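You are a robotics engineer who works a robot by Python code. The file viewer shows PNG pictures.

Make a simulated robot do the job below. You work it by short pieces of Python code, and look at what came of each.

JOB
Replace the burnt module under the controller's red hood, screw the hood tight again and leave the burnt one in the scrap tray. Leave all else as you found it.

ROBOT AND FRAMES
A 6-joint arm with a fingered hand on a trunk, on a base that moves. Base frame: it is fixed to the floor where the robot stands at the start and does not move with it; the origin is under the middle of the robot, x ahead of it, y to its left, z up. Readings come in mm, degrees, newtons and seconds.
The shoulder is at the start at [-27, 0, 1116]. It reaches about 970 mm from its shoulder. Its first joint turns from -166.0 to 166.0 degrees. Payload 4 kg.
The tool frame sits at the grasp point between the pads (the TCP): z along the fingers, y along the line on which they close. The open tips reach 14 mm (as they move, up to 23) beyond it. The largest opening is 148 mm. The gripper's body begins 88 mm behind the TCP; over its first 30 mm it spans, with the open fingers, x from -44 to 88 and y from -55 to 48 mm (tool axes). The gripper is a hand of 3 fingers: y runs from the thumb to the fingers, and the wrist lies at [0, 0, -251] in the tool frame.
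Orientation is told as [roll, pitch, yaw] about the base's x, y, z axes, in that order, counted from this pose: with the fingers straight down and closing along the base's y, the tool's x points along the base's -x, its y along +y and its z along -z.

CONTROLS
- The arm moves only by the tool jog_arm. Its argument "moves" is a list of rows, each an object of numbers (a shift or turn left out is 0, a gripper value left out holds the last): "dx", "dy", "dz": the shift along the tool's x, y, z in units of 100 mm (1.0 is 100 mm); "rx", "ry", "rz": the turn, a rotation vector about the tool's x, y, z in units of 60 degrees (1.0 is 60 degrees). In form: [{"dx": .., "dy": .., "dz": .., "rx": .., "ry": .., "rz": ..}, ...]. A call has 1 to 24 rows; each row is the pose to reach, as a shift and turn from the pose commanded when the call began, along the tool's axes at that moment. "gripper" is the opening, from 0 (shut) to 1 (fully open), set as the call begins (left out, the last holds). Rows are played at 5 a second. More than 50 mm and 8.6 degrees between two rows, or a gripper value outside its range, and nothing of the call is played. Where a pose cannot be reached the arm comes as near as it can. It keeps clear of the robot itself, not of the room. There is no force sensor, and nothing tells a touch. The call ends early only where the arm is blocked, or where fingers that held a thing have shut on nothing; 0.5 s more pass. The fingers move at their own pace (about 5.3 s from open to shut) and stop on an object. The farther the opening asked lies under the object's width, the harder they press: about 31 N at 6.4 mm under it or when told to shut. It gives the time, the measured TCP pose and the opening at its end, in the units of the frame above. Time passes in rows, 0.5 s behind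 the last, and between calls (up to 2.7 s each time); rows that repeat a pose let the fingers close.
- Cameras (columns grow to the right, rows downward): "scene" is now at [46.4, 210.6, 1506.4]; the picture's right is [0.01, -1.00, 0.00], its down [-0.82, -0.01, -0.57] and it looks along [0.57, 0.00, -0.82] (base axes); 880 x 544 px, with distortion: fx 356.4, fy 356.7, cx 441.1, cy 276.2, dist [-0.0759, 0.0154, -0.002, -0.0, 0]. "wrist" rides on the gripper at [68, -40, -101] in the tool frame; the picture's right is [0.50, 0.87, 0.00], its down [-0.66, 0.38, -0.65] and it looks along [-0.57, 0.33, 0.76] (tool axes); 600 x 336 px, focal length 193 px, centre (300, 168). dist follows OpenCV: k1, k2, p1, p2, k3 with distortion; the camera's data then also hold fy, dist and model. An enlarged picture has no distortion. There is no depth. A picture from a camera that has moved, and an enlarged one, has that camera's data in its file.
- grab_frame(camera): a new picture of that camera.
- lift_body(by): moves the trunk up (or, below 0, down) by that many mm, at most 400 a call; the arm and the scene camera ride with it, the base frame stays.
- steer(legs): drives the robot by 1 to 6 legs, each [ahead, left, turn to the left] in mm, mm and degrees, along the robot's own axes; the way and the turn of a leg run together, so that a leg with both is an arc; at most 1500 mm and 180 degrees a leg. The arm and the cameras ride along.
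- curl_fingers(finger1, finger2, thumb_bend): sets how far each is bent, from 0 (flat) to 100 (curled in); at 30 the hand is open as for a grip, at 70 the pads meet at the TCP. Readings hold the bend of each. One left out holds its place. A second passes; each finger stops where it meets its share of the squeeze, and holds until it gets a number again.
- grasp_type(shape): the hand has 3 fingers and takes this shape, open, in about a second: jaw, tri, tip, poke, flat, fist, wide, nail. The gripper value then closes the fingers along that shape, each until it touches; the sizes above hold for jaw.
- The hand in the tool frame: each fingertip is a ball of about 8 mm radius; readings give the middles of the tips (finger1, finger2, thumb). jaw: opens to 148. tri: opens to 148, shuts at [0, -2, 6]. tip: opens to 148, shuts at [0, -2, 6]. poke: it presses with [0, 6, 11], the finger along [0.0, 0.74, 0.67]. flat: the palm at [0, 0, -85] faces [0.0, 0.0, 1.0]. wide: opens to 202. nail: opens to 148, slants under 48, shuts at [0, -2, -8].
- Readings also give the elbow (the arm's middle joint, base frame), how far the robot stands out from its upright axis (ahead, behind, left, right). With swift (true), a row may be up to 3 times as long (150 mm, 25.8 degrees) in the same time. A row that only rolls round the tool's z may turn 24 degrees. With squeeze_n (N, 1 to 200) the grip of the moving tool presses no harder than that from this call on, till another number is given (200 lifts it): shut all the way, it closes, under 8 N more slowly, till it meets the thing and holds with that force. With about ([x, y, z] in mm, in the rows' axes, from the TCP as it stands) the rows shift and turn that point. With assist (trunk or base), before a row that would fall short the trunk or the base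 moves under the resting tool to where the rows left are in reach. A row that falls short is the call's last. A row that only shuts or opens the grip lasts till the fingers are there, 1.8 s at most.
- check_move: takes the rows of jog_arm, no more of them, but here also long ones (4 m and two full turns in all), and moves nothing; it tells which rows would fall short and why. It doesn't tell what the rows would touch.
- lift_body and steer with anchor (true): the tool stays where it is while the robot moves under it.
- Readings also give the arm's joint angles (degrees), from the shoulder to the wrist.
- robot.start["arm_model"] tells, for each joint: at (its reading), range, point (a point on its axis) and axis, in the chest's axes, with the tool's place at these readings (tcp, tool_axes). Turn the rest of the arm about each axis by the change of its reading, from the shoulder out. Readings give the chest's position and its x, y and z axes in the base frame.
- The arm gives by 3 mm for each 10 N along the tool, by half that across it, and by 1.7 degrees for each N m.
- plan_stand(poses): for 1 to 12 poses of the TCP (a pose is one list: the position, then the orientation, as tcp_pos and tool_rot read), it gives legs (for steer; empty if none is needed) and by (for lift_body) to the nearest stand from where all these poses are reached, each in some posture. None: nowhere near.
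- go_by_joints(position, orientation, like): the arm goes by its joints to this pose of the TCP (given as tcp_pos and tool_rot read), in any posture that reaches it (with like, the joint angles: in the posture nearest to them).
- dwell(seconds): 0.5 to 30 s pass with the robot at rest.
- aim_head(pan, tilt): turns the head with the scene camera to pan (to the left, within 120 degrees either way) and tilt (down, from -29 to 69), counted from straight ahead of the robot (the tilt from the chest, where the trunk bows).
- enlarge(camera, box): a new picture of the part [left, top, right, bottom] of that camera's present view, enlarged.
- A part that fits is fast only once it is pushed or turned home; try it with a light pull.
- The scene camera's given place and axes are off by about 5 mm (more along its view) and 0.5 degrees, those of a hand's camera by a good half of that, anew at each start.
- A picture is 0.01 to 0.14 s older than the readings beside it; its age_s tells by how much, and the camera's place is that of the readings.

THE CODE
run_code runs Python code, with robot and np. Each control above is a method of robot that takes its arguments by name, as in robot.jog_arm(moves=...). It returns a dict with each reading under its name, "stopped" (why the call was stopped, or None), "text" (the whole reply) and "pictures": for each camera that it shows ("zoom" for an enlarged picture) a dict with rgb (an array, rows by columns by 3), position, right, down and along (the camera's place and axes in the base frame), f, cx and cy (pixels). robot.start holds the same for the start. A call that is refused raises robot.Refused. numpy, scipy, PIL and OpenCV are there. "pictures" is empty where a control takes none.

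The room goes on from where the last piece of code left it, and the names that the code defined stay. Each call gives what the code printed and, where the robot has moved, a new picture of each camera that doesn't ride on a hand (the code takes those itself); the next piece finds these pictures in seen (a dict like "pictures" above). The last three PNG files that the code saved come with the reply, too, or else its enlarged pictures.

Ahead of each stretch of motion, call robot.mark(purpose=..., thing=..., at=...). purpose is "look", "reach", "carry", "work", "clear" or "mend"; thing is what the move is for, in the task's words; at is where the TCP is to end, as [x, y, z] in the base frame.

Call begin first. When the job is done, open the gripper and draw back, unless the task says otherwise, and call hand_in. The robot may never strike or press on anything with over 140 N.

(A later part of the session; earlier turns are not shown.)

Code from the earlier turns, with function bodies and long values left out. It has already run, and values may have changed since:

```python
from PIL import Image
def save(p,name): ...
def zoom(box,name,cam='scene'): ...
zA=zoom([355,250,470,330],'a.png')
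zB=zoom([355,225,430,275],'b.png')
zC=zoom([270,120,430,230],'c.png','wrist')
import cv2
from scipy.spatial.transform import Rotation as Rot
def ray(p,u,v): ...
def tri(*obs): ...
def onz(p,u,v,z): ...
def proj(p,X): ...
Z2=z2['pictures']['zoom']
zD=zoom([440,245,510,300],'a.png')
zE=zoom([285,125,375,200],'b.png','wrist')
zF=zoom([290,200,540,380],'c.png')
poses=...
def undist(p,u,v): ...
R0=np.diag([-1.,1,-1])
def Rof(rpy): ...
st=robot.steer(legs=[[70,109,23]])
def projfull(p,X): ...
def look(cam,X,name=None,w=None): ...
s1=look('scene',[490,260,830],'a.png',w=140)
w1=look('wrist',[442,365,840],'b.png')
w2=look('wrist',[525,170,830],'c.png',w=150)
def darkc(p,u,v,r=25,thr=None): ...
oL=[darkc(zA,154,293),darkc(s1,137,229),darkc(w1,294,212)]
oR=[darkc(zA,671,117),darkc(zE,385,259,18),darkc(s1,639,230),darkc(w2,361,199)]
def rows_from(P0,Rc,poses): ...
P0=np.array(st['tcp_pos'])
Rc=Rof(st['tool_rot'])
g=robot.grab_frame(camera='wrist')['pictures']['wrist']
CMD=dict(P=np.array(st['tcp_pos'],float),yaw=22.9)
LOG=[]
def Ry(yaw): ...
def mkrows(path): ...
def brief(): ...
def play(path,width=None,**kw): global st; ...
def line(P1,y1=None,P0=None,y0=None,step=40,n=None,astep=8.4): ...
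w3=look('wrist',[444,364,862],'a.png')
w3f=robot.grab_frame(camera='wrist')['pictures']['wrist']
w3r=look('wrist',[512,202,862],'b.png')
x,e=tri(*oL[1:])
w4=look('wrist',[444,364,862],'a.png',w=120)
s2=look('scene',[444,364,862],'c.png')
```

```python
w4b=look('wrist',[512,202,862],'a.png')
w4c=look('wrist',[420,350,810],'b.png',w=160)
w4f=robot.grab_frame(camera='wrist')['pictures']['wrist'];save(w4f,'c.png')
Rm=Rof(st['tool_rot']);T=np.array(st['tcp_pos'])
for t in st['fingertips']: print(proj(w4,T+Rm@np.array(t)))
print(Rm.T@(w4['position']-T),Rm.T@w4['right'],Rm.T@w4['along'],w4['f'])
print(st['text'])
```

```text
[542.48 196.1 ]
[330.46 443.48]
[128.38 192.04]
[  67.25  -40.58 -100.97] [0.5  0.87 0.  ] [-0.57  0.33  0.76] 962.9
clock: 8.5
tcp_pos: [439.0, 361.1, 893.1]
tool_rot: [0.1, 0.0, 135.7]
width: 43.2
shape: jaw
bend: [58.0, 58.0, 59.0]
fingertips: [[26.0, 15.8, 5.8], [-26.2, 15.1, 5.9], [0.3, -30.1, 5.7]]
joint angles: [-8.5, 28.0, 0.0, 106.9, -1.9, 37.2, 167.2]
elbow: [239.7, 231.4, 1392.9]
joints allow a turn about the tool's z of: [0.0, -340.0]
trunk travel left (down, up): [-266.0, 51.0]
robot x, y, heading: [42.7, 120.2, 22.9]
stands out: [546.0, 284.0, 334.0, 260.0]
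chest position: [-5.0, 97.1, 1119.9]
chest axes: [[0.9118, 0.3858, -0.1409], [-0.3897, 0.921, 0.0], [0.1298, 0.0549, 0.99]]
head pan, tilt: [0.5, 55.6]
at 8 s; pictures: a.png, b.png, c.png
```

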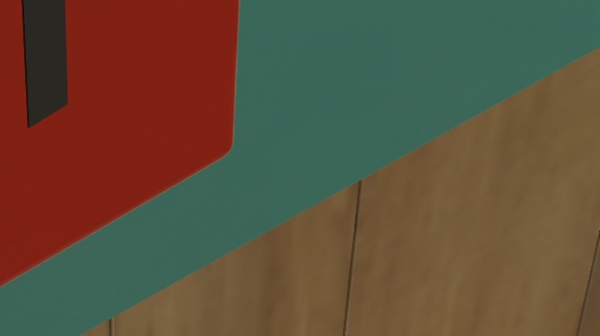

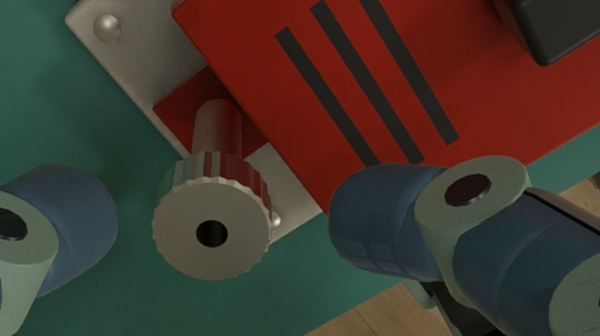

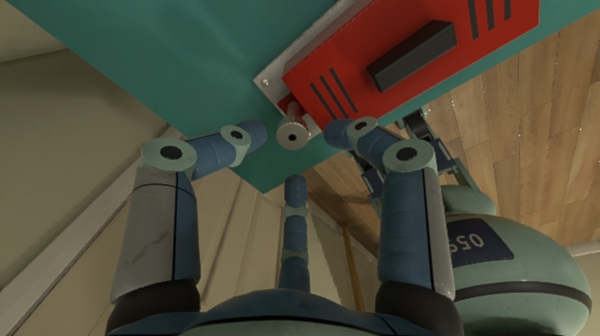

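```python
from scipy.optimize import least_squares
for p in (zA,zB,zD,zF,Z2): p['cam']='scene'
for p in (zC,zE,w3f,w4f): p['cam']='wrist'
OBS=dict(
 nutL=oL+[darkc(w4,282,213,34),darkc(s2,436,274,15)],
 nutR=oR+[(w3r,273.5,177.5),(zD,159.5,220)],
 rFL=[(s1,83,237),(w4c,107,28),(w3,423,7)],
 rNL=[(zA,190,477),(s1,100,395),(w1,391,6),(w3,70,20),(s2,401,434)],
 rNR=[(zD,244,463),(zE,362,96),(s1,627,396),(w2,454,27)],
 rFR=[(zE,322,218),(w2,429,253),(s1,586,238)],
 hFL=[(zA,184,217),(s1,169,172),(s2,467,220),(w1,164,260),(w3,449,221),(w4c,172,13)],
 hNL=[(zA,250,387),(s2,488,380),(w3,66,238),(w1,304,8)],
 hNR=[(zA,663,239),(s1,595,338),(w2,480,93),(zE,447,167),(w4b,231,151)],
 hFR=[(zA,583,85),(s1,554,173),(s2,838,221),(w3r,407,83)],
 pegN=[(zD,484,337),(zE,206.5,103),(s1,809,372),(w3r,360,191)],
 pegF=[(zD,376,149),(zE,185.5,215),(s1,766,232),(w2,177,131)],
 Dn=[darkc(zB,700,381),darkc(s1,427,124,14),darkc(s2,716,173,14),darkc(zE,392,301,10)],
)
CAL=dict(scene=np.zeros(6),wrist=np.zeros(6))
def corr(p,c=None,extra=None):
    c=CAL[p['cam']] if c is None else c
    if extra is not None: c=c+extra
    M=np.array([p['right'],p['down'],p['along']]).T
    U,_,Vt=np.linalg.svd(M);M=U@Vt
    M2=M@Rot.from_rotvec(c[3:],degrees=True).as_matrix()
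    q=dict(p);q.update(position=p['position']+M@c[:3],right=M2[:,0],down=M2[:,1],along=M2[:,2]);return q
def vkey(p): return (p['cam'],)+tuple(np.round(p['position'],1))
def BA(OBS,verbose=True):
    names=list(OBS);views=sorted({vkey(o[0]) for n in names for o in OBS[n]});vi={v:i for i,v in enumerate(views)}
    x0=np.r_[CAL['scene'],CAL['wrist'],np.zeros(6*len(views)),np.concatenate([tri(*OBS[n])[0] for n in names])]
    nv=len(views)
    def f(x):
        c=dict(scene=x[:6],wrist=x[6:12]);V=x[12:12+6*nv].reshape(-1,6);X=x[12+6*nv:].reshape(-1,3)
        r=[x[:6]/[4,4,6,.4,.4,.4],x[6:12]/[3,3,4,.3,.3,.3],(V/[.4,.4,.4,.07,.07,.07]).ravel()]
        for n,Xi in zip(names,X):
            for p,u,v in OBS[n]:
                r.append((proj(corr(p,c[p['cam']],V[vi[vkey(p)]]),Xi)-[u,v])/(1. if n.startswith('nut') else 1.8))
        D=dict(zip(names,X))
        r.append([(D['nutL'][2]-D['nutR'][2])/.2]+[(D[k][2]-D['hFL'][2])/.3 for k in('hNL','hNR','hFR')]+[(D[k][2]-D['rFL'][2])/.3 for k in('rNL','rNR','rFR')]+[(D['pegN'][2]-D['pegF'][2])/.3])
        return np.concatenate(r)
    s=least_squares(f,x0,loss='soft_l1',f_scale=2);sd=np.sqrt(np.diag(np.linalg.inv(s.jac.T@s.jac)))
    CAL['scene']=s.x[:6];CAL['wrist']=s.x[6:12]
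    PT=dict(zip(names,s.x[12+6*nv:].reshape(-1,3)))
    if verbose:
        print('rms',np.sqrt(np.mean(s.fun**2)),np.abs(s.fun).max(),CAL,sd[:12])
        for n,e in zip(names,sd[12+6*nv:].reshape(-1,3)): print(n,PT[n],e)
    return PT
PT=BA(OBS)
for t in st['fingertips']: print(proj(corr(w4),T+Rm@np.array(t)))
```

```text
rms 7.2673000857812635 96.73374815786653 {'scene': array([-2.3 ,  0.02,  1.25,  0.06,  0.09, -0.02]), 'wrist': array([ 3.59,  0.02, -0.58, -0.3 ,  0.11, -0.28])} [2.1  2.67 2.91 0.19 0.16 0.13 0.56 1.99 2.28 0.12 0.14 0.13]
nutL [439.56 364.7  868.13] [0.31 0.32 3.07]
nutR [508.32 203.87 868.22] [0.44 0.52 3.07]
rFL [467.65 384.85 810.21] [0.44 0.45 3.17]
rNL [405.35 358.73 810.21] [0.41 0.39 3.17]
rNR [480.59 183.29 810.15] [0.59 0.6  3.17]
rFR [542.69 209.96 810.19] [0.76 0.68 3.18]
hFL [478.01 362.3  852.45] [0.39 0.38 3.09]
hNL [414.66 335.06 852.21] [0.39 0.4  3.1 ]
hNR [470.01 206.22 852.68] [0.44 0.53 3.08]
hFR [533.46 233.52 852.47] [0.61 0.61 3.1 ]
pegN [510.94 126.67 818.88] [0.85 0.72 3.19]
pegF [565.71 149.63 819.04] [0.89 0.76 3.19]
Dn [573.62 276.98 806.84] [1.19 0.64 3.48]
[512.51 192.66]
[305.61 438.02]
[ 99.87 186.43]
at 8 s; pictures: none, as the robot has not moved
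```

```python
for n in OBS:
    for p,u,v in OBS[n]:
        e=proj(corr(p),PT[n])-[u,v]
        if np.abs(e).max()>8: print(n,u,v,e)
def toolpose_from_wrist(p):
    Mt=np.array([[.5,.866,0],[-.655,.378,-.654],[-.566,.327,.757]]).T
    U,_,Vt=np.linalg.svd(np.array([p['right'],p['down'],p['along']]).T@Mt.T);Rm=U@Vt
    return p['position']-Rm@np.array([68.4,-39.5,-101]),Rm
for p in (zC,w1,w3,w4):
    a,b=toolpose_from_wrist(p);print(a,Rot.from_matrix(b@R0.T).as_euler('xyz',degrees=True))
def overlay(p,name,balls=(),pts=(),segs=(),scale=1,gain=1.5):
    q=corr(p);im=np.clip(np.asarray(p['rgb']).astype(float)*gain,0,255).astype('uint8')
    im=cv2.resize(im,None,fx=scale,fy=scale,interpolation=cv2.INTER_CUBIC)
    I=lambda X:tuple(int(round((a*scale-.5)*16)) for a in proj(q,X))
    for X,r in balls:
        d=X-q['position'];d/=np.linalg.norm(d);a=np.cross(d,[0.1,.2,1]);a/=np.linalg.norm(a);b=np.cross(d,a)
        P=[I(X+r*(a*np.cos(t)+b*np.sin(t))) for t in np.linspace(0,6.283,40)]
        cv2.polylines(im,[np.array(P,np.int32)],True,(255,255,0),1,cv2.LINE_AA,4)
    for X in pts: cv2.circle(im,I(X),32,(0,255,0),-1,cv2.LINE_AA,4)
    for A,B in segs: cv2.line(im,I(A),I(B),(255,255,0),1,cv2.LINE_AA,4)
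    Image.fromarray(im).save(name)
tips=[T+Rm@np.array(t) for t in st['fingertips']]
w4t=look('wrist',T+[0,0,1],w=170)
overlay(w4t,'a.png',balls=[(t,8) for t in tips],scale=2)
overlay(s2,'b.png',balls=[(t,8) for t in tips],scale=2)
```

```text
pegN 360 191 [-174.51    0.19]
[417.87  49.59 997.75] [0.03 0.06 0.04]
[412.2  326.5  997.13] [ 0.02 -0.01 22.84]
[430.78 350.51 949.54] [  0.09  -0.15 -99.97]
[438.9  362.83 893.13] [  0.09  -0.05 135.64]
at 8 s; pictures: a.png, b.png
```

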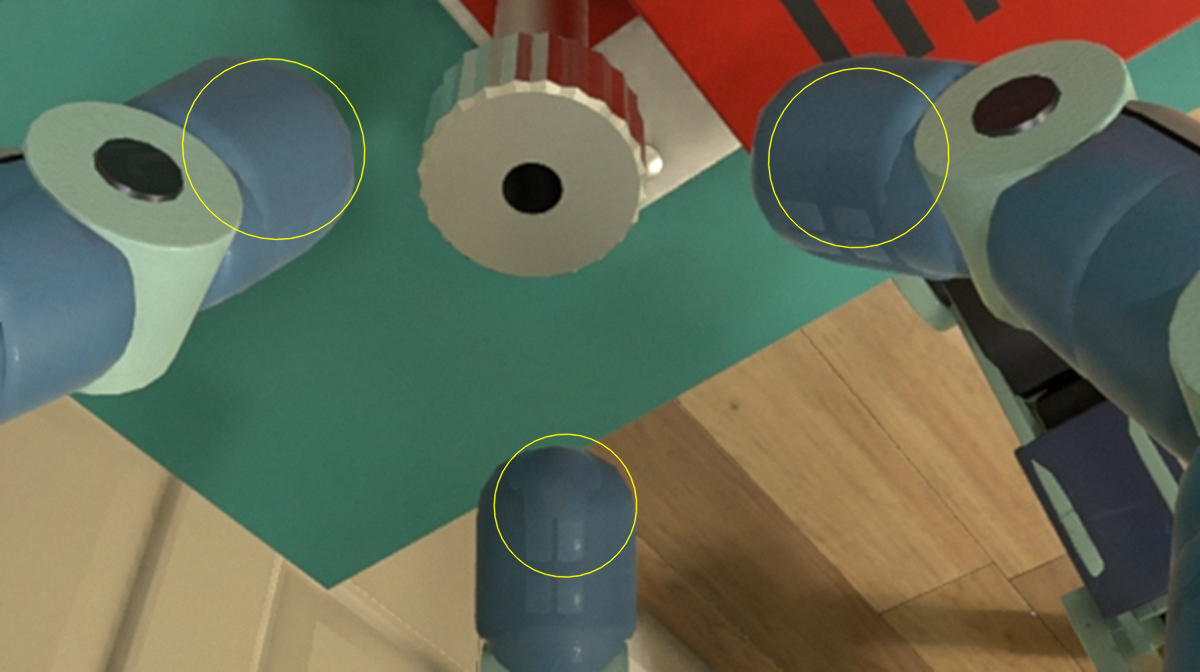

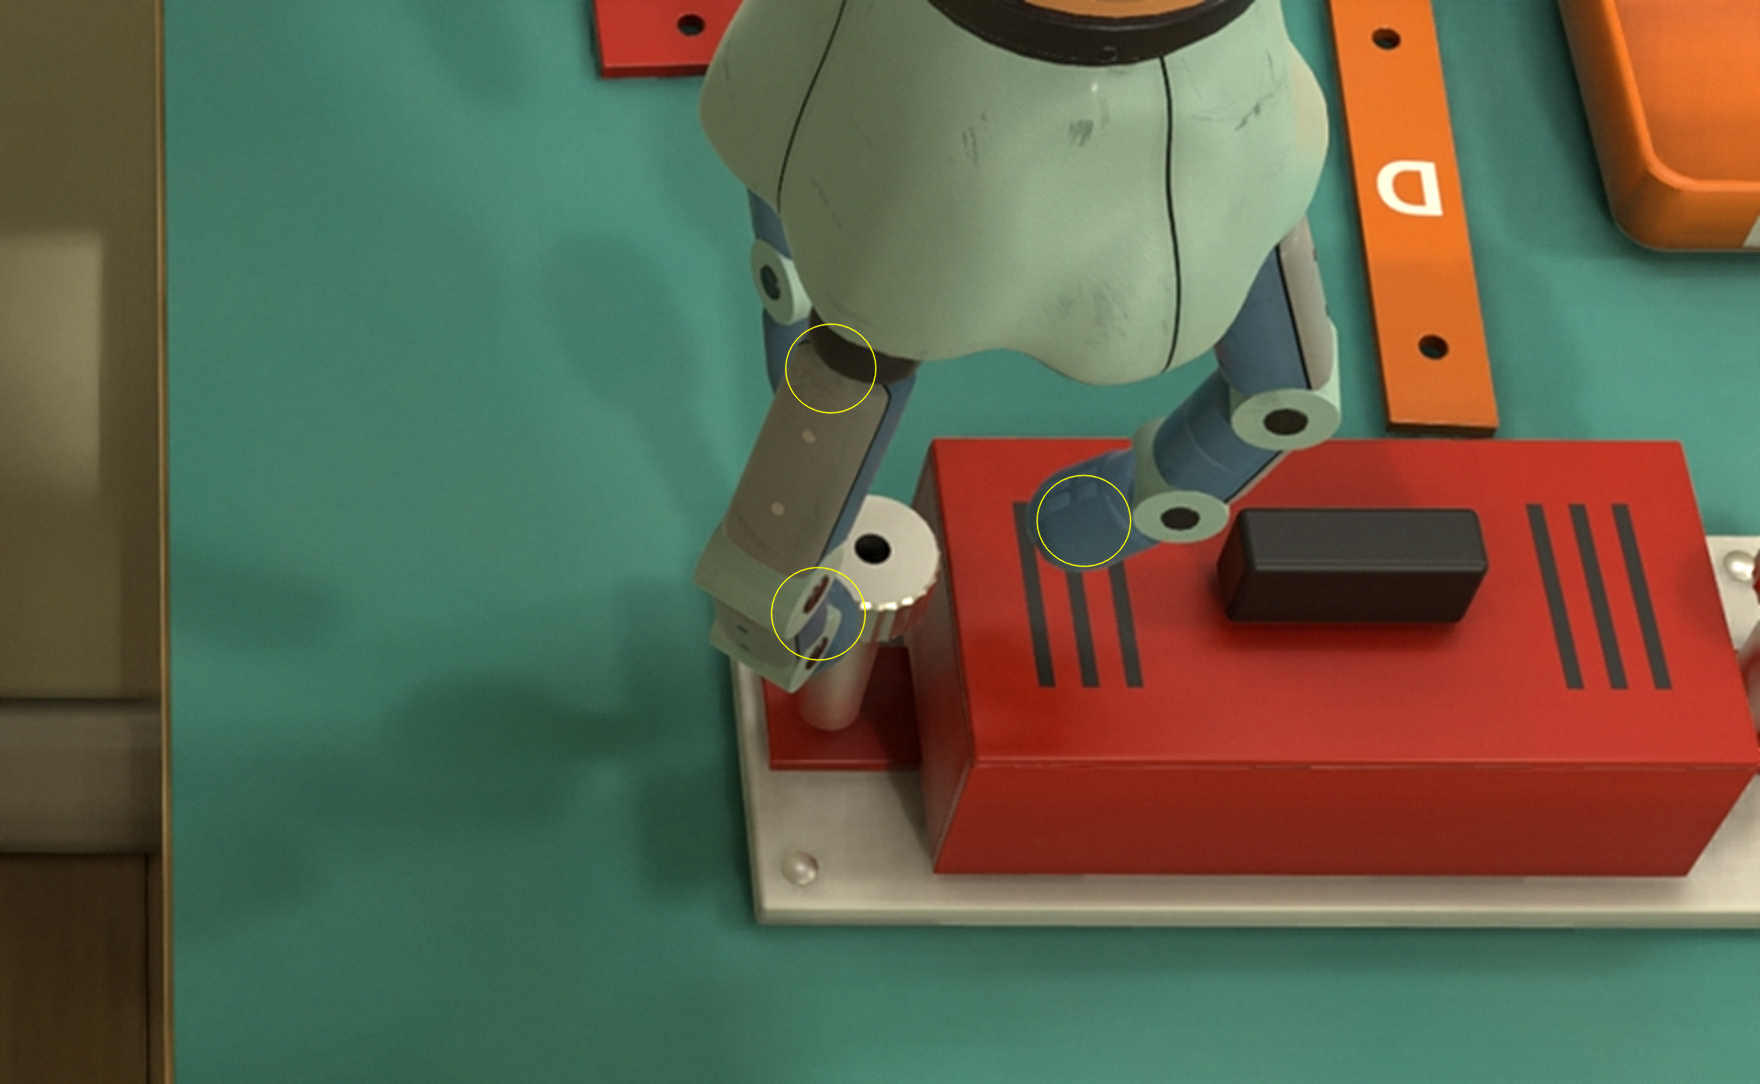

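```python
OBS['pegF'].append(OBS['pegN'].pop())
PT=BA(OBS)
def ring(C,r,n=36): 
    P=[np.array(C)+r*np.array([np.cos(t),np.sin(t),0]) for t in np.linspace(0,2*np.pi,n+1)];return list(zip(P[:-1],P[1:]))
N=PT['nutL'];M=PT['nutR']
overlay(w4,'a.png',segs=ring(N,12)+ring(N-[0,0,12],13)+ring(N-[0,0,56],6),scale=2)
overlay(zD,'b.png',segs=ring(M,12)+ring(M-[0,0,12],13)+ring(M-[0,0,56],6)+ring(PT['pegN']-[0,0,13],2.6)+ring(PT['pegF']-[0,0,13],2.6),pts=[PT['pegN'],PT['pegF']],scale=2)
```

```text
rms 0.4586631363026855 2.0165467861712867 {'scene': array([-2.71, -0.66,  1.08, -0.01,  0.12,  0.03]), 'wrist': array([ 3.47, -0.13, -0.22, -0.25,  0.14, -0.26])} [2.11 2.65 2.91 0.19 0.16 0.13 0.54 1.99 2.28 0.12 0.13 0.13]
nutL [439.61 364.69 867.62] [0.32 0.32 3.06]
nutR [508.33 203.74 867.68] [0.45 0.52 3.07]
rFL [467.74 384.87 809.72] [0.45 0.44 3.16]
rNL [405.36 358.73 809.7 ] [0.41 0.39 3.17]
rNR [480.41 183.14 809.68] [0.59 0.59 3.17]
rFR [542.51 209.79 809.72] [0.75 0.67 3.17]
hFL [478.08 362.28 851.89] [0.39 0.37 3.09]
hNL [414.71 335.05 851.66] [0.39 0.4  3.09]
hNR [470.   206.05 852.14] [0.44 0.53 3.08]
hFR [533.6  233.37 851.88] [0.62 0.61 3.1 ]
pegN [508.97 126.53 820.41] [0.8  0.72 3.18]
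pegF [564.07 149.79 820.47] [0.77 0.73 3.17]
Dn [573.27 276.77 806.64] [1.18 0.63 3.47]
at 8 s; pictures: a.png, b.png
```

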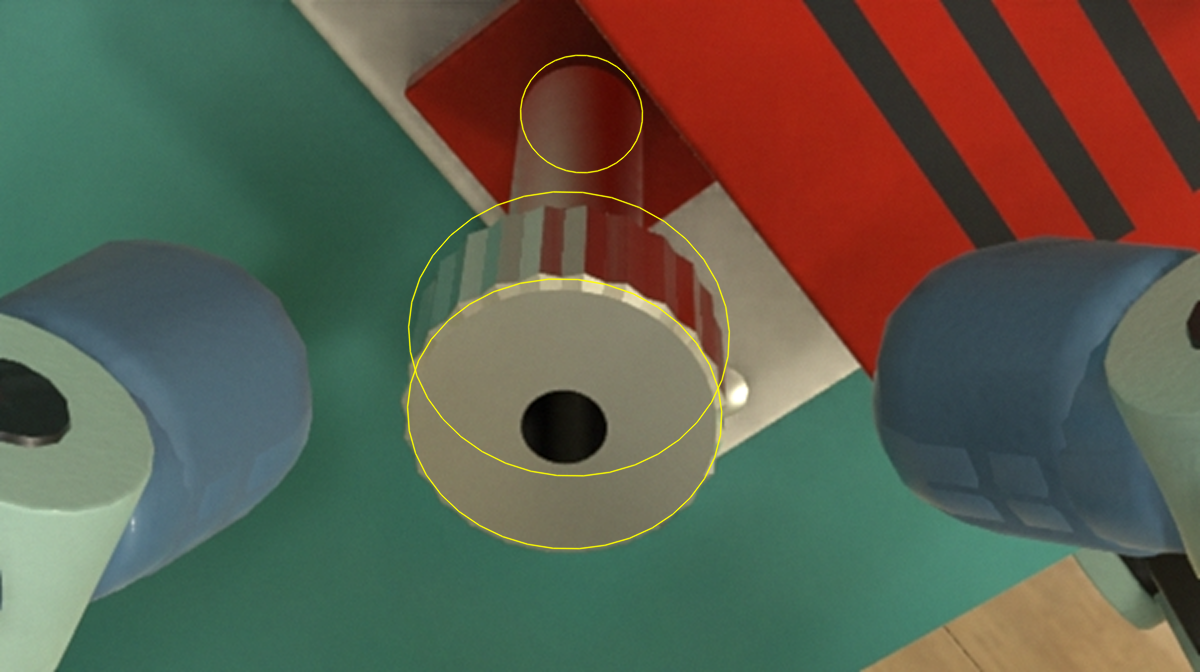

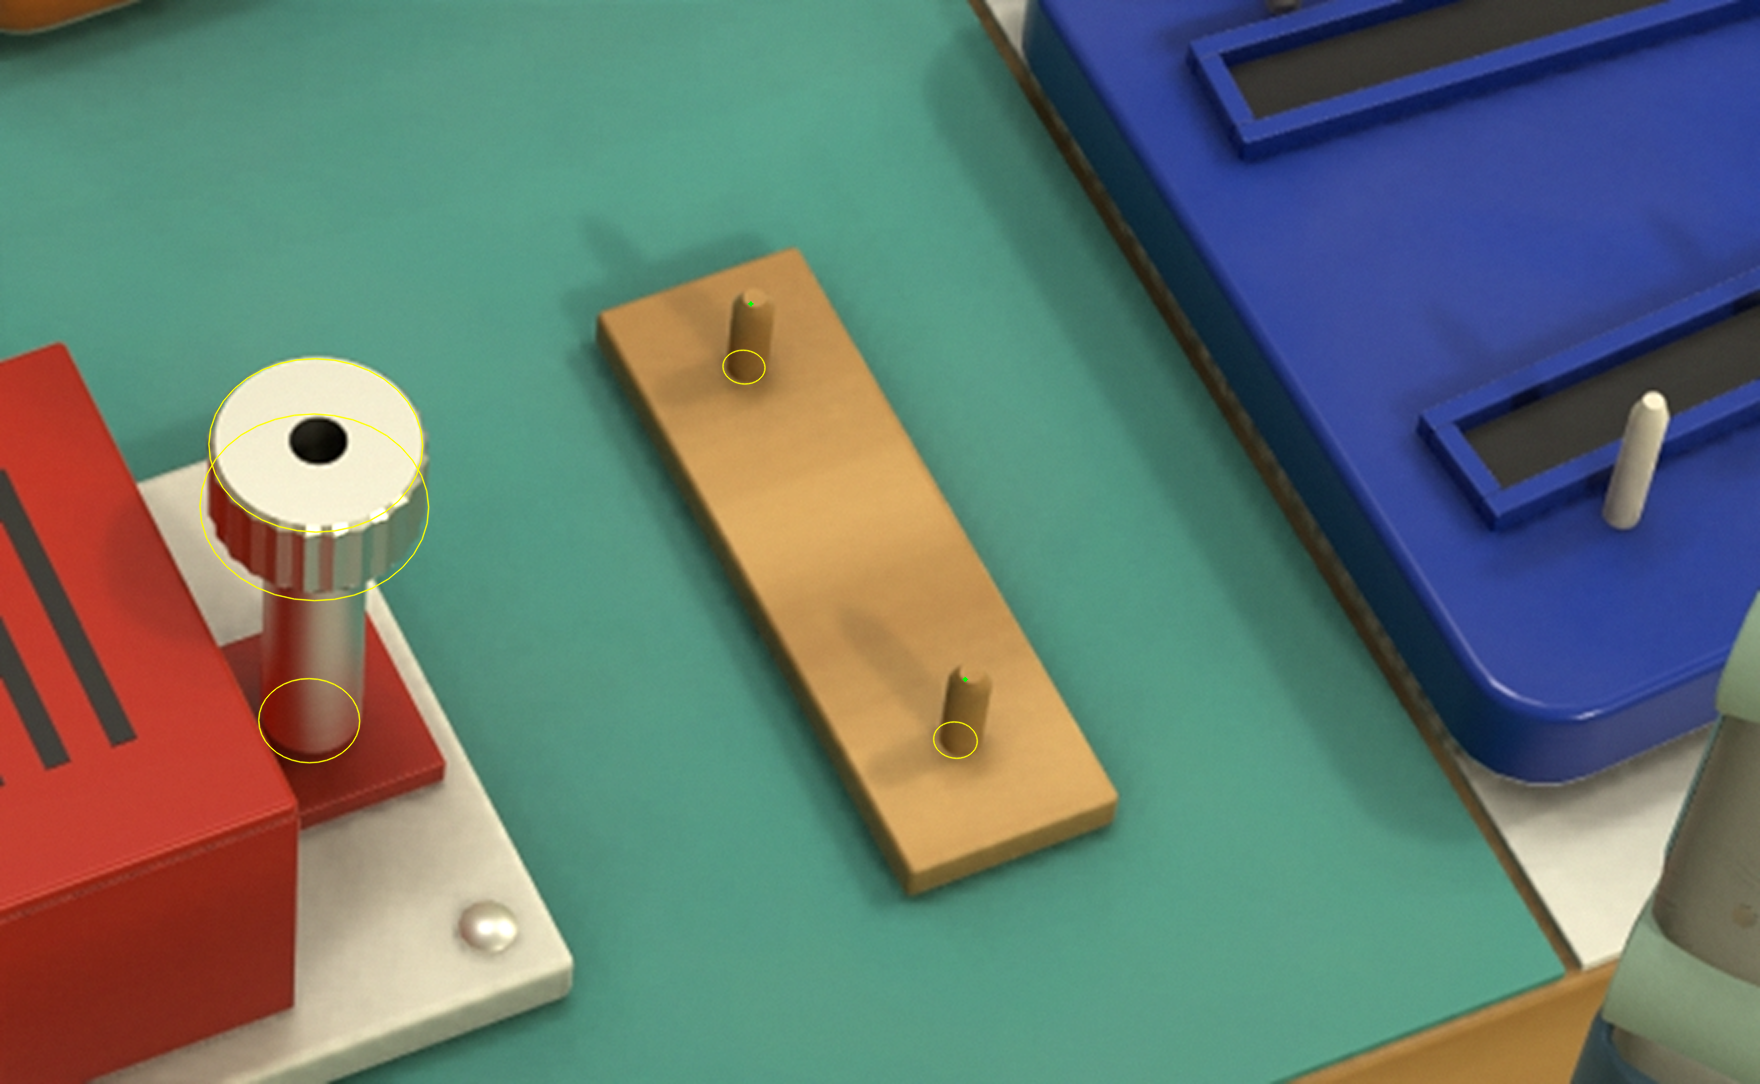

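```python
gL=np.array([439.8,364.7,868.5])
robot.mark(purpose='reach',thing='left thumb nut of the red hood',at=gL.tolist())
play(line(gL,n=2),width=36)
def tcpW(): return CMD['P']
w5=look('wrist',CMD['P']-[0,0,14],'a.png',w=130)
print(toolpose_from_wrist(w5)[0])
u,v=proj(corr(w5),N);o5=darkc(w5,u,v,36);print(u,v,o5[1:],onz(corr(w5),*o5[1:],N[2]))
s3=look('scene',N,'b.png')
```

```text
t 9.3 stopped None | cmd [439.8 364.7 868.5] -224.0 | tcp [440.5, 364.0, 867.4] [0.1, -0.1, 135.9] err [ 0.7 -0.7 -1.1] w 34.7 
   tips [[21.3, 11.4, 6.4], [-20.3, 11.7, 6.3], [0.4, -24.5, 6.4]] bend [61.0, 61.0, 60.0] J [-8.6, 31.1, 0.0, 106.7, -2.1, 34.3, 167.4]
[438.78 364.95 867.74]
278.8207681919491 219.83490252896658 (np.float64(279.3839427662957), np.float64(226.26629570747218)) [438.45 364.91 867.62]
at 9 s; pictures: scene, a.png, b.png
```

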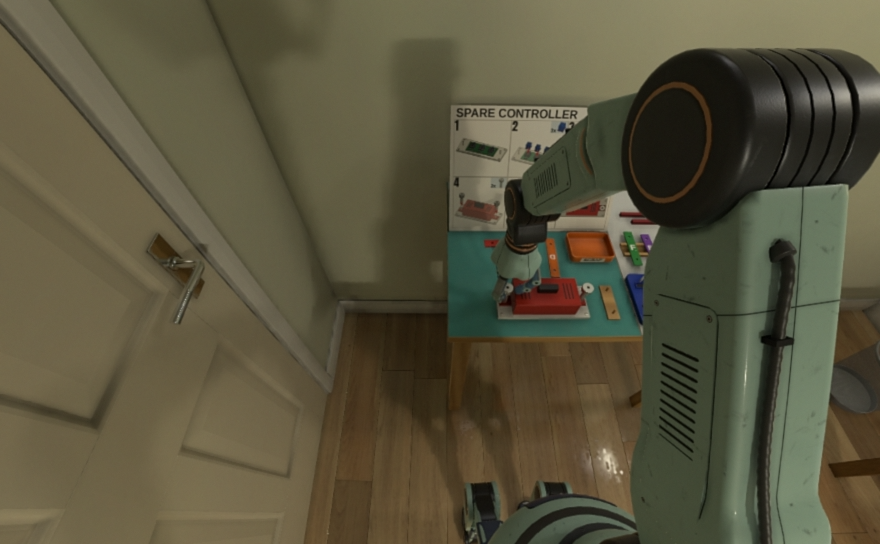

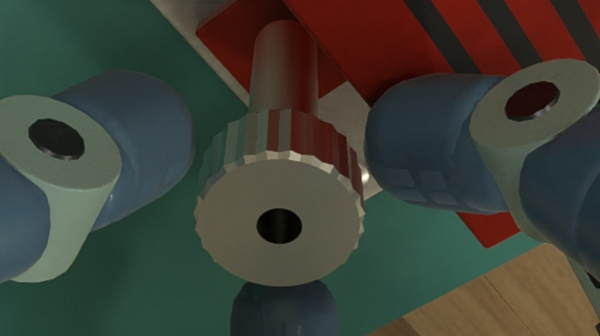

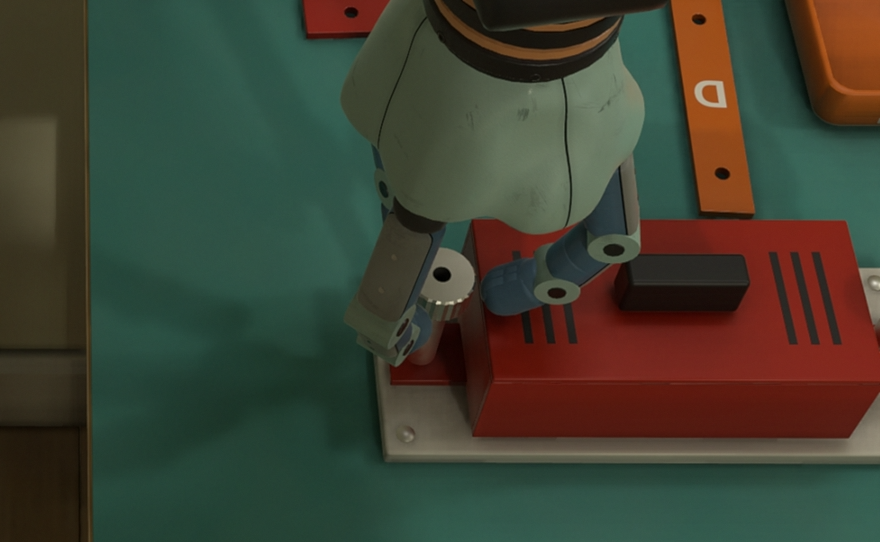

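```python
def hold(n=1): return [(CMD['P'].copy(),CMD['yaw'])]*n
play(hold(1),width=0)
def wz(name=None,box=(235,105,365,178)):
    z=robot.enlarge(camera='wrist',box=list(box))['pictures']['zoom'];z['cam']='wrist';z['cmd']=(CMD['P'].copy(),CMD['yaw'])
    if name: Image.fromarray(np.clip(z['rgb']*1.5,0,255).astype('uint8')).save(name)
    return z
def sz(name=None,box=(480,245,626,335)):
    z=robot.enlarge(camera='scene',box=list(box))['pictures']['zoom'];z['cam']='scene';z['cmd']=(CMD['P'].copy(),CMD['yaw'])
    if name: Image.fromarray(np.clip(z['rgb']*1.5,0,255).astype('uint8')).save(name)
    return z
w6=wz('a.png');s4=sz('b.png');print(toolpose_from_wrist(w6)[0])
```

```text
t 11.4 stopped None | cmd [439.8 364.7 868.5] -224.0 | tcp [440.4, 363.6, 866.5] [0.1, -0.1, 135.9] err [ 0.6 -1.1 -2. ] w 21.5 
   tips [[14.1, 9.3, 4.6], [-14.1, 8.3, 4.7], [0.0, -17.5, 5.5]] bend [66.0, 66.0, 64.0] J [-8.6, 31.1, 0.0, 106.8, -2.1, 34.2, 167.3]
[439.49 364.92 867.34]
at 11 s; pictures: scene, a.png, b.png
```

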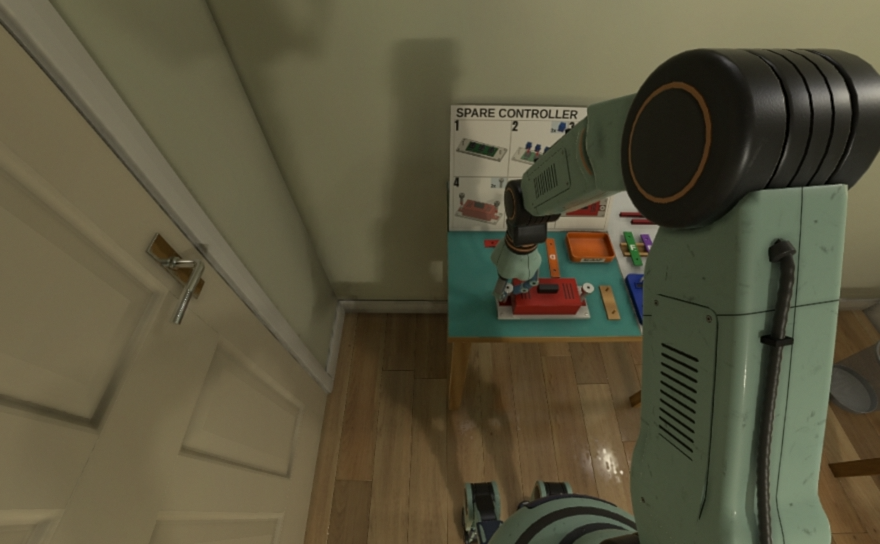

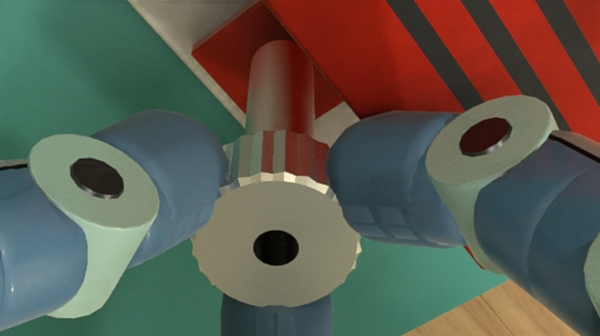

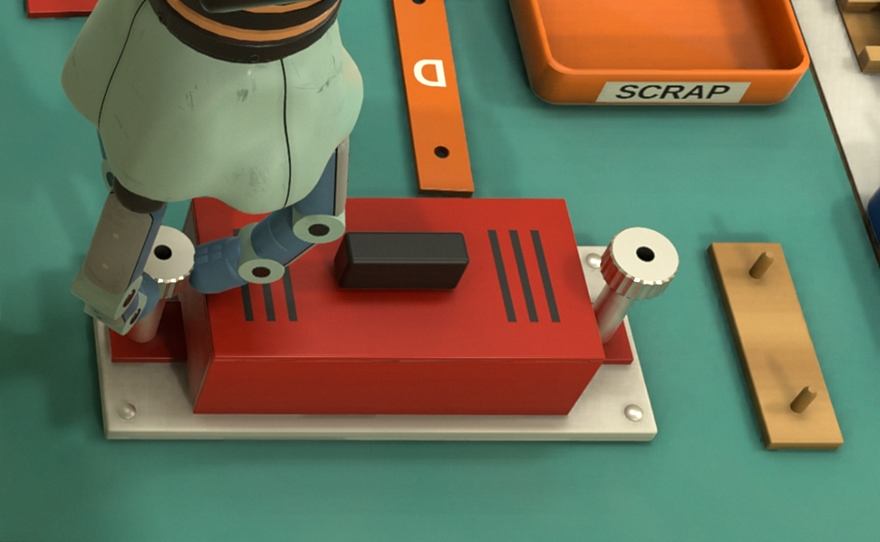

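```python
robot.mark(purpose='work',thing='unscrew the left thumb nut of the red hood',at=gL.tolist())
play(line(CMD['P'],CMD['yaw']+335,n=14))
w7=wz('a.png');s5=sz('b.png');print(toolpose_from_wrist(w7)[0])
print(darkc(w6,276,247,36)[1:],darkc(w7,276,247,40)[1:],darkc(s4,162,252,15)[1:],darkc(s5,162,250,15)[1:],darkc(s4,646,254,15)[1:],darkc(s5,646,254,15)[1:])
```

```text
t 14.7 stopped None | cmd [439.8 364.7 868.5] 111.0 | tcp [440.6, 365.0, 867.1] [-0.2, -0.1, 111.3] err [ 0.8  0.3 -1.4] w 21.3 
   tips [[15.3, 7.7, 5.6], [-14.1, 8.3, 4.7], [0.0, -17.5, 5.5]] bend [66.0, 66.0, 64.0] J [-8.7, 30.9, 0.0, 107.1, -2.3, 33.8, -167.9]
[439.67 364.8  867.91]
(np.float64(276.0705279747833), np.float64(247.9554767533491)) (np.float64(276.8283464566929), np.float64(247.59448818897638)) (np.float64(162.95410628019323), np.float64(252.56763285024155)) (np.float64(163.2177033492823), np.float64(251.39952153110048)) (np.float64(645.4004975124378), np.float64(254.20149253731344)) (np.float64(645.485), np.float64(254.265))
at 15 s; pictures: scene, a.png, b.png
```

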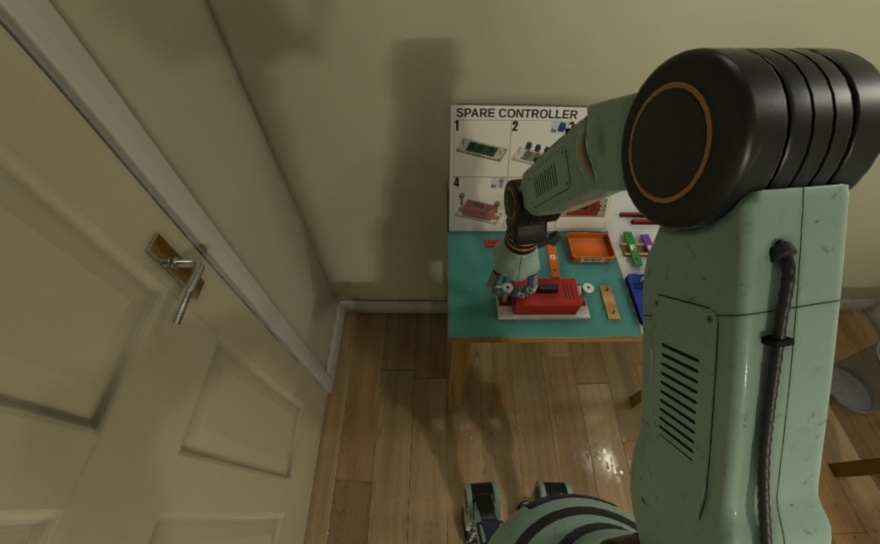

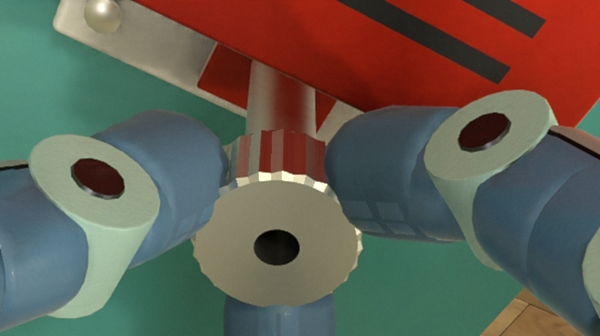

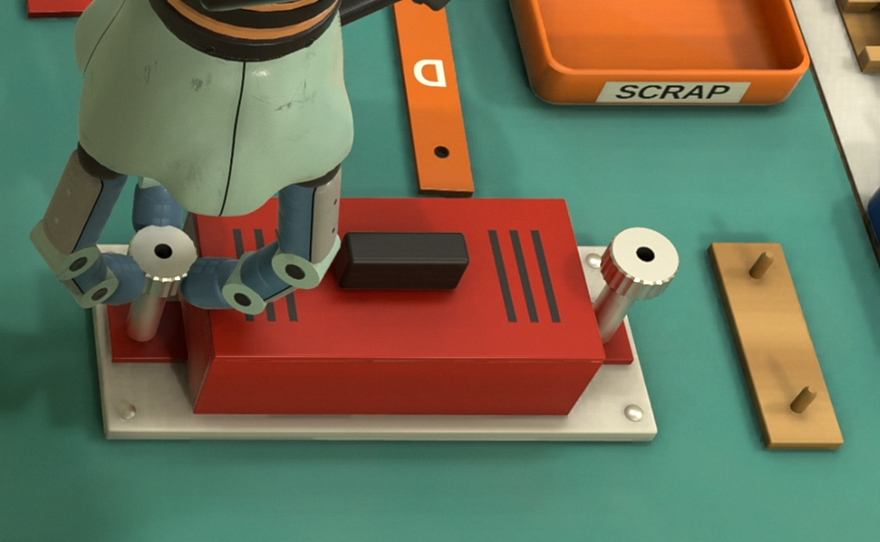

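```python
def unstroke(g,rise,y0,y1,bias=3.0):
    P=g+[0,0,rise]
    play(hold(1)+[(P,CMD['yaw'])]+line(P,y0,P0=P,astep=23.95),width=34)
    Q=P+[0,0,bias]
    play(hold(1)+[(Q,y0)]+line(Q,y1,P0=Q,astep=23.95),width=0)
unstroke(gL,0.9,-224,111)
w8=wz('a.png');s6=sz('b.png');print(toolpose_from_wrist(w8)[0])
print(darkc(w8,276,247,40)[1:],darkc(s6,162,250,15)[1:],darkc(s6,646,254,15)[1:], proj(corr(s6),N+[0,0,1])-proj(corr(s6),N))
```

```text
t 19.5 stopped None | cmd [439.8 364.7 869.4] -224.0 | tcp [439.8, 363.2, 869.2] [0.0, 0.0, 135.9] err [ 0.  -1.5 -0.2] w 33.7 
   tips [[21.8, 12.6, 5.6], [-22.3, 13.3, 4.7], [0.0, -25.0, 6.5]] bend [61.0, 61.0, 61.0] J [-8.6, 30.8, 0.0, 106.9, -2.1, 34.3, 167.2]
t 24.0 stopped None | cmd [439.8 364.7 872.4] 111.0 | tcp [441.6, 365.6, 870.0] [0.0, 0.0, 111.4] err [ 1.8  0.9 -2.4] w 17.1 
   tips [[15.0, 7.4, 6.5], [-13.0, 8.8, 5.3], [-0.1, -16.5, 6.5]] bend [65.0, 66.0, 65.0] J [-8.7, 30.7, 0.0, 106.8, -2.2, 34.4, -168.0]
[439.12 364.83 869.55]
(np.float64(277.76984126984127), np.float64(240.45)) (np.float64(163.4408866995074), np.float64(250.07635467980296)) (np.float64(645.2783251231527), np.float64(254.4113300492611)) [ 0.43 -1.49]
at 24 s; pictures: scene, a.png, b.png
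```

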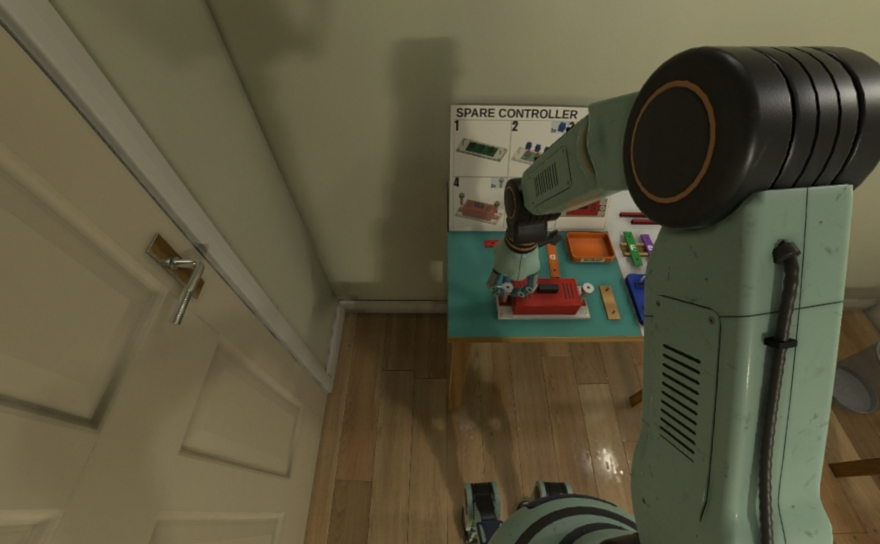

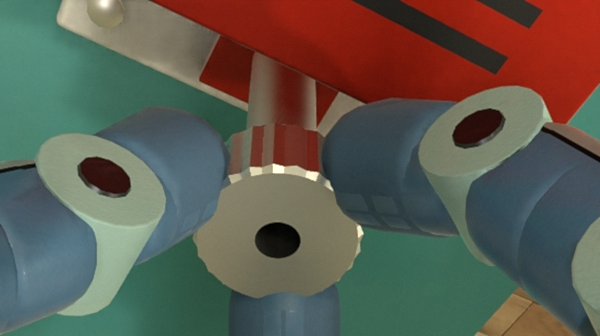

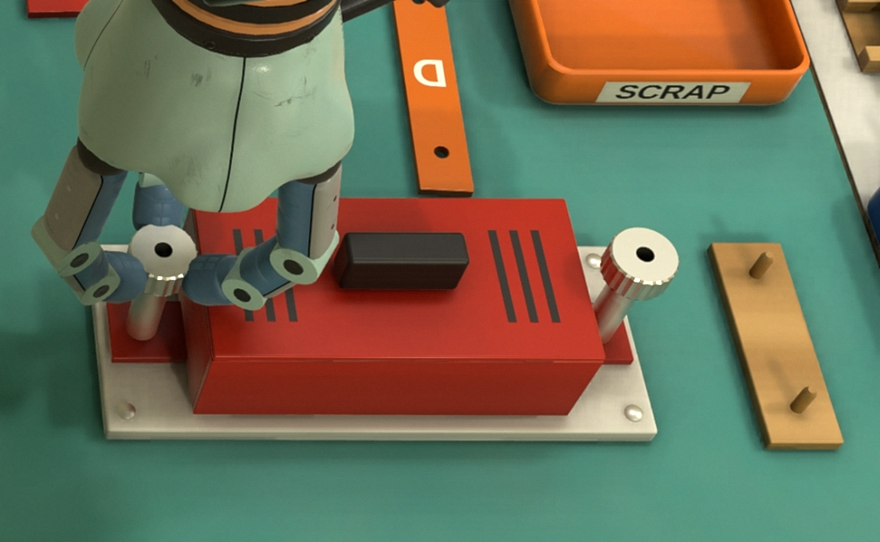

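```python
def riseL(s,guess):
    a=darkc(s,163+.43*guess,252.6-1.49*guess,15);b=darkc(s,441,152,13);b0=darkc(s4,441,152,13)
    return (252.57-a[2]+(b[2]-b0[2]))/1.49
unstroke(gL,1.5,-224,111)
w8=wz('a.png');s6=sz('b.png');print(toolpose_from_wrist(w8)[0],riseL(s6,3),darkc(w8,276,247,40)[1:])
```

```text
t 28.3 stopped None | cmd [439.8 364.7 870. ] -224.0 | tcp [439.3, 366.2, 868.9] [0.3, 0.1, 135.7] err [-0.5  1.5 -1.1] w 34.6 
   tips [[22.1, 12.0, 5.7], [-20.9, 11.6, 6.1], [0.5, -24.7, 5.8]] bend [61.0, 61.0, 60.0] J [-8.7, 30.8, 0.0, 106.7, -2.4, 34.6, 167.9]
t 32.8 stopped None | cmd [439.8 364.7 873. ] 111.0 | tcp [440.4, 364.5, 871.2] [0.4, 0.2, 111.1] err [ 0.6 -0.2 -1.8] w 20.9 
   tips [[14.9, 8.0, 5.9], [-13.1, 8.1, 4.7], [0.3, -16.7, 4.8]] bend [65.0, 66.0, 64.0] J [-8.8, 30.8, 0.0, 106.5, -2.4, 35.0, -167.5]
[439.38 365.33 870.12] 2.690779215682076 (np.float64(275.6974822974036), np.float64(240.98937844217153))
at 33 s; pictures: scene, a.png, b.png
```

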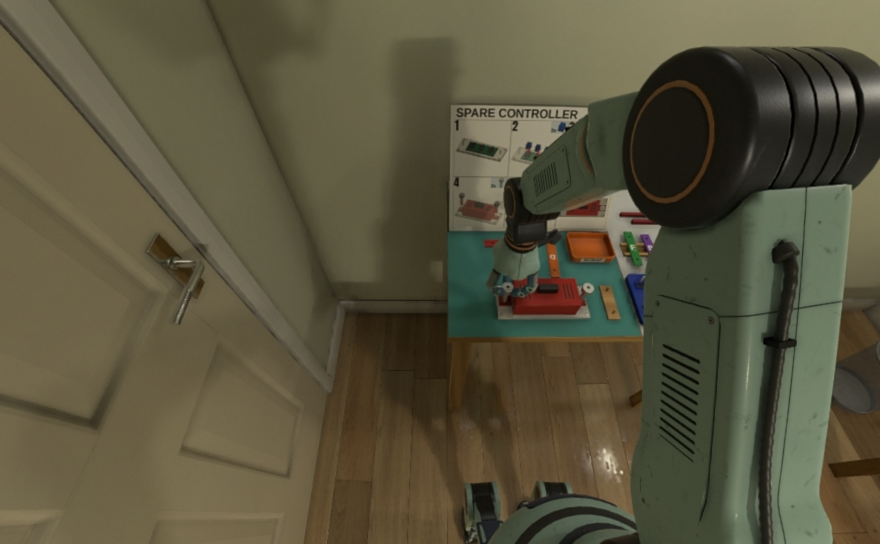

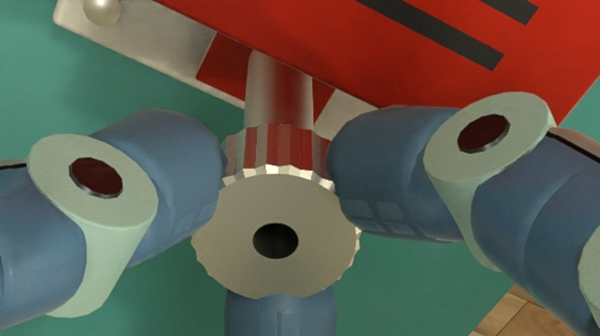

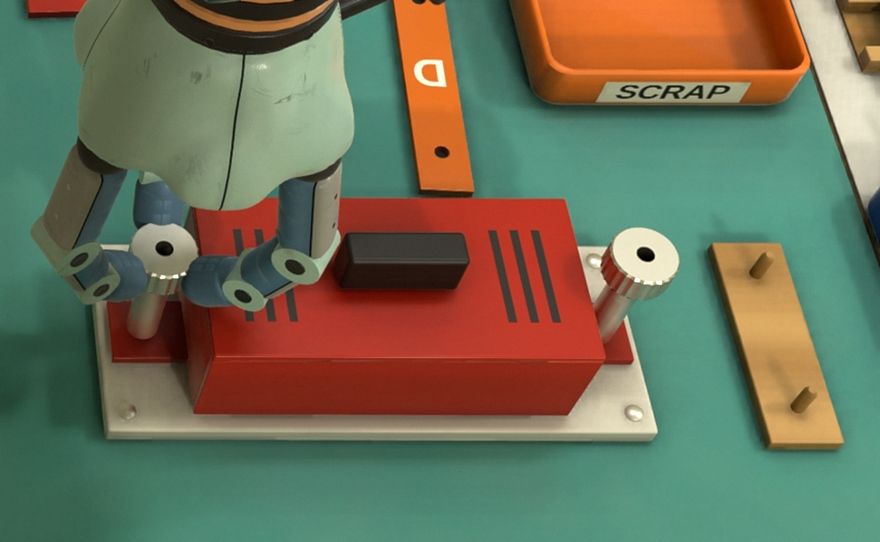

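```python
rise=2.75;nst=3
for i in range(3):
    unstroke(gL,rise-0.4,-224,111);nst+=1
    w8=wz('a.png');s6=sz('b.png');r=riseL(s6,rise+1.5)
    print('stroke',nst,toolpose_from_wrist(w8)[0],r,darkc(w8,276,247,40)[1:])
    ok=abs(r-rise-0.93)<0.5 and not st['stopped'];rise=r
    if not ok: break
```

```text
t 37.0 stopped None | cmd [439.8  364.7  870.85] -224.0 | tcp [438.6, 365.0, 870.3] [0.1, -0.2, 135.9] err [-1.2   0.3  -0.55] w 35.7 
   tips [[23.0, 12.1, 5.8], [-21.8, 13.7, 6.0], [0.3, -24.9, 5.1]] bend [61.0, 61.0, 60.0] J [-8.6, 30.7, 0.0, 106.8, -1.7, 34.6, 167.0]
t 41.7 stopped None | cmd [439.8  364.7  873.85] 111.0 | tcp [438.5, 364.8, 870.6] [0.1, -0.1, 111.5] err [-1.3   0.1  -3.25] w 21.3 
   tips [[14.6, 9.3, 5.3], [-11.1, 7.8, 5.2], [-0.2, -18.1, 4.3]] bend [66.0, 67.0, 64.0] J [-8.7, 30.5, 0.0, 106.9, -2.1, 34.7, -168.1]
stroke 4 [437.34 366.82 872.47] 3.8897951023489674 (np.float64(274.88789759503493), np.float64(235.155546935609))
t 46.0 stopped None | cmd [439.8  364.7  871.99] -224.0 | tcp [438.7, 364.3, 871.1] [0.1, 0.1, 136.0] err [-1.1  -0.4  -0.89] w 34.1 
   tips [[21.4, 12.5, 5.9], [-21.5, 12.7, 6.3], [0.6, -25.0, 5.8]] bend [61.0, 61.0, 61.0] J [-8.7, 30.5, 0.0, 106.8, -2.2, 34.8, 167.6]
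t 50.5 stopped None | cmd [439.8  364.7  874.99] 111.0 | tcp [440.3, 365.1, 873.9] [0.1, 0.0, 111.3] err [ 0.5   0.4  -1.09] w 23.7 
   tips [[15.5, 7.5, 5.1], [-12.2, 6.9, 1.9], [0.1, -19.2, 4.6]] bend [65.0, 69.0, 63.0] J [-8.6, 30.2, 0.0, 106.8, -2.1, 35.1, -168.1]
stroke 5 [438.44 365.03 874.89] 11.239799069461037 (np.float64(269.6418918918919), np.float64(223.46621621621622))
at 50 s; pictures: scene, a.png, b.png
```

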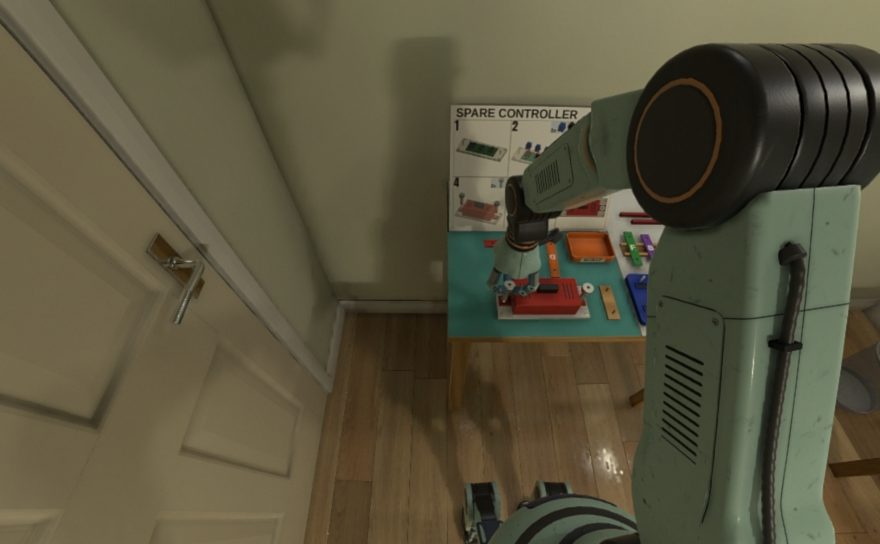

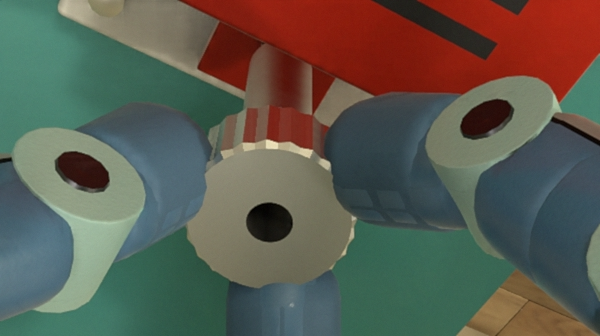

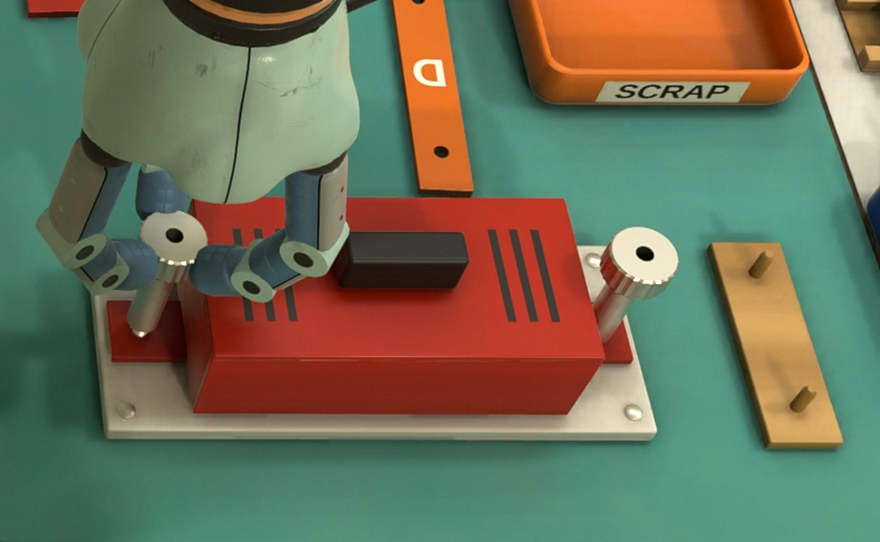

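```python
def ctri(*obs): return tri(*[(corr(p),u,v) for p,u,v in obs])
print(ctri(darkc(s6,174,236,15),darkc(w8,270,223,40)))
s7=look('scene',N-[0,0,20],w=60);overlay(s7,'a.png',pts=[N,N-[0,0,54]])
w9=look('wrist',N-[0,0,10],w=80);overlay(w9,'b.png',pts=[N,N-[0,0,54]],scale=1.5)
```

```text
(array([442.21, 362.66, 875.73]), [0.02, 0.02])
at 50 s; pictures: a.png, b.png
```

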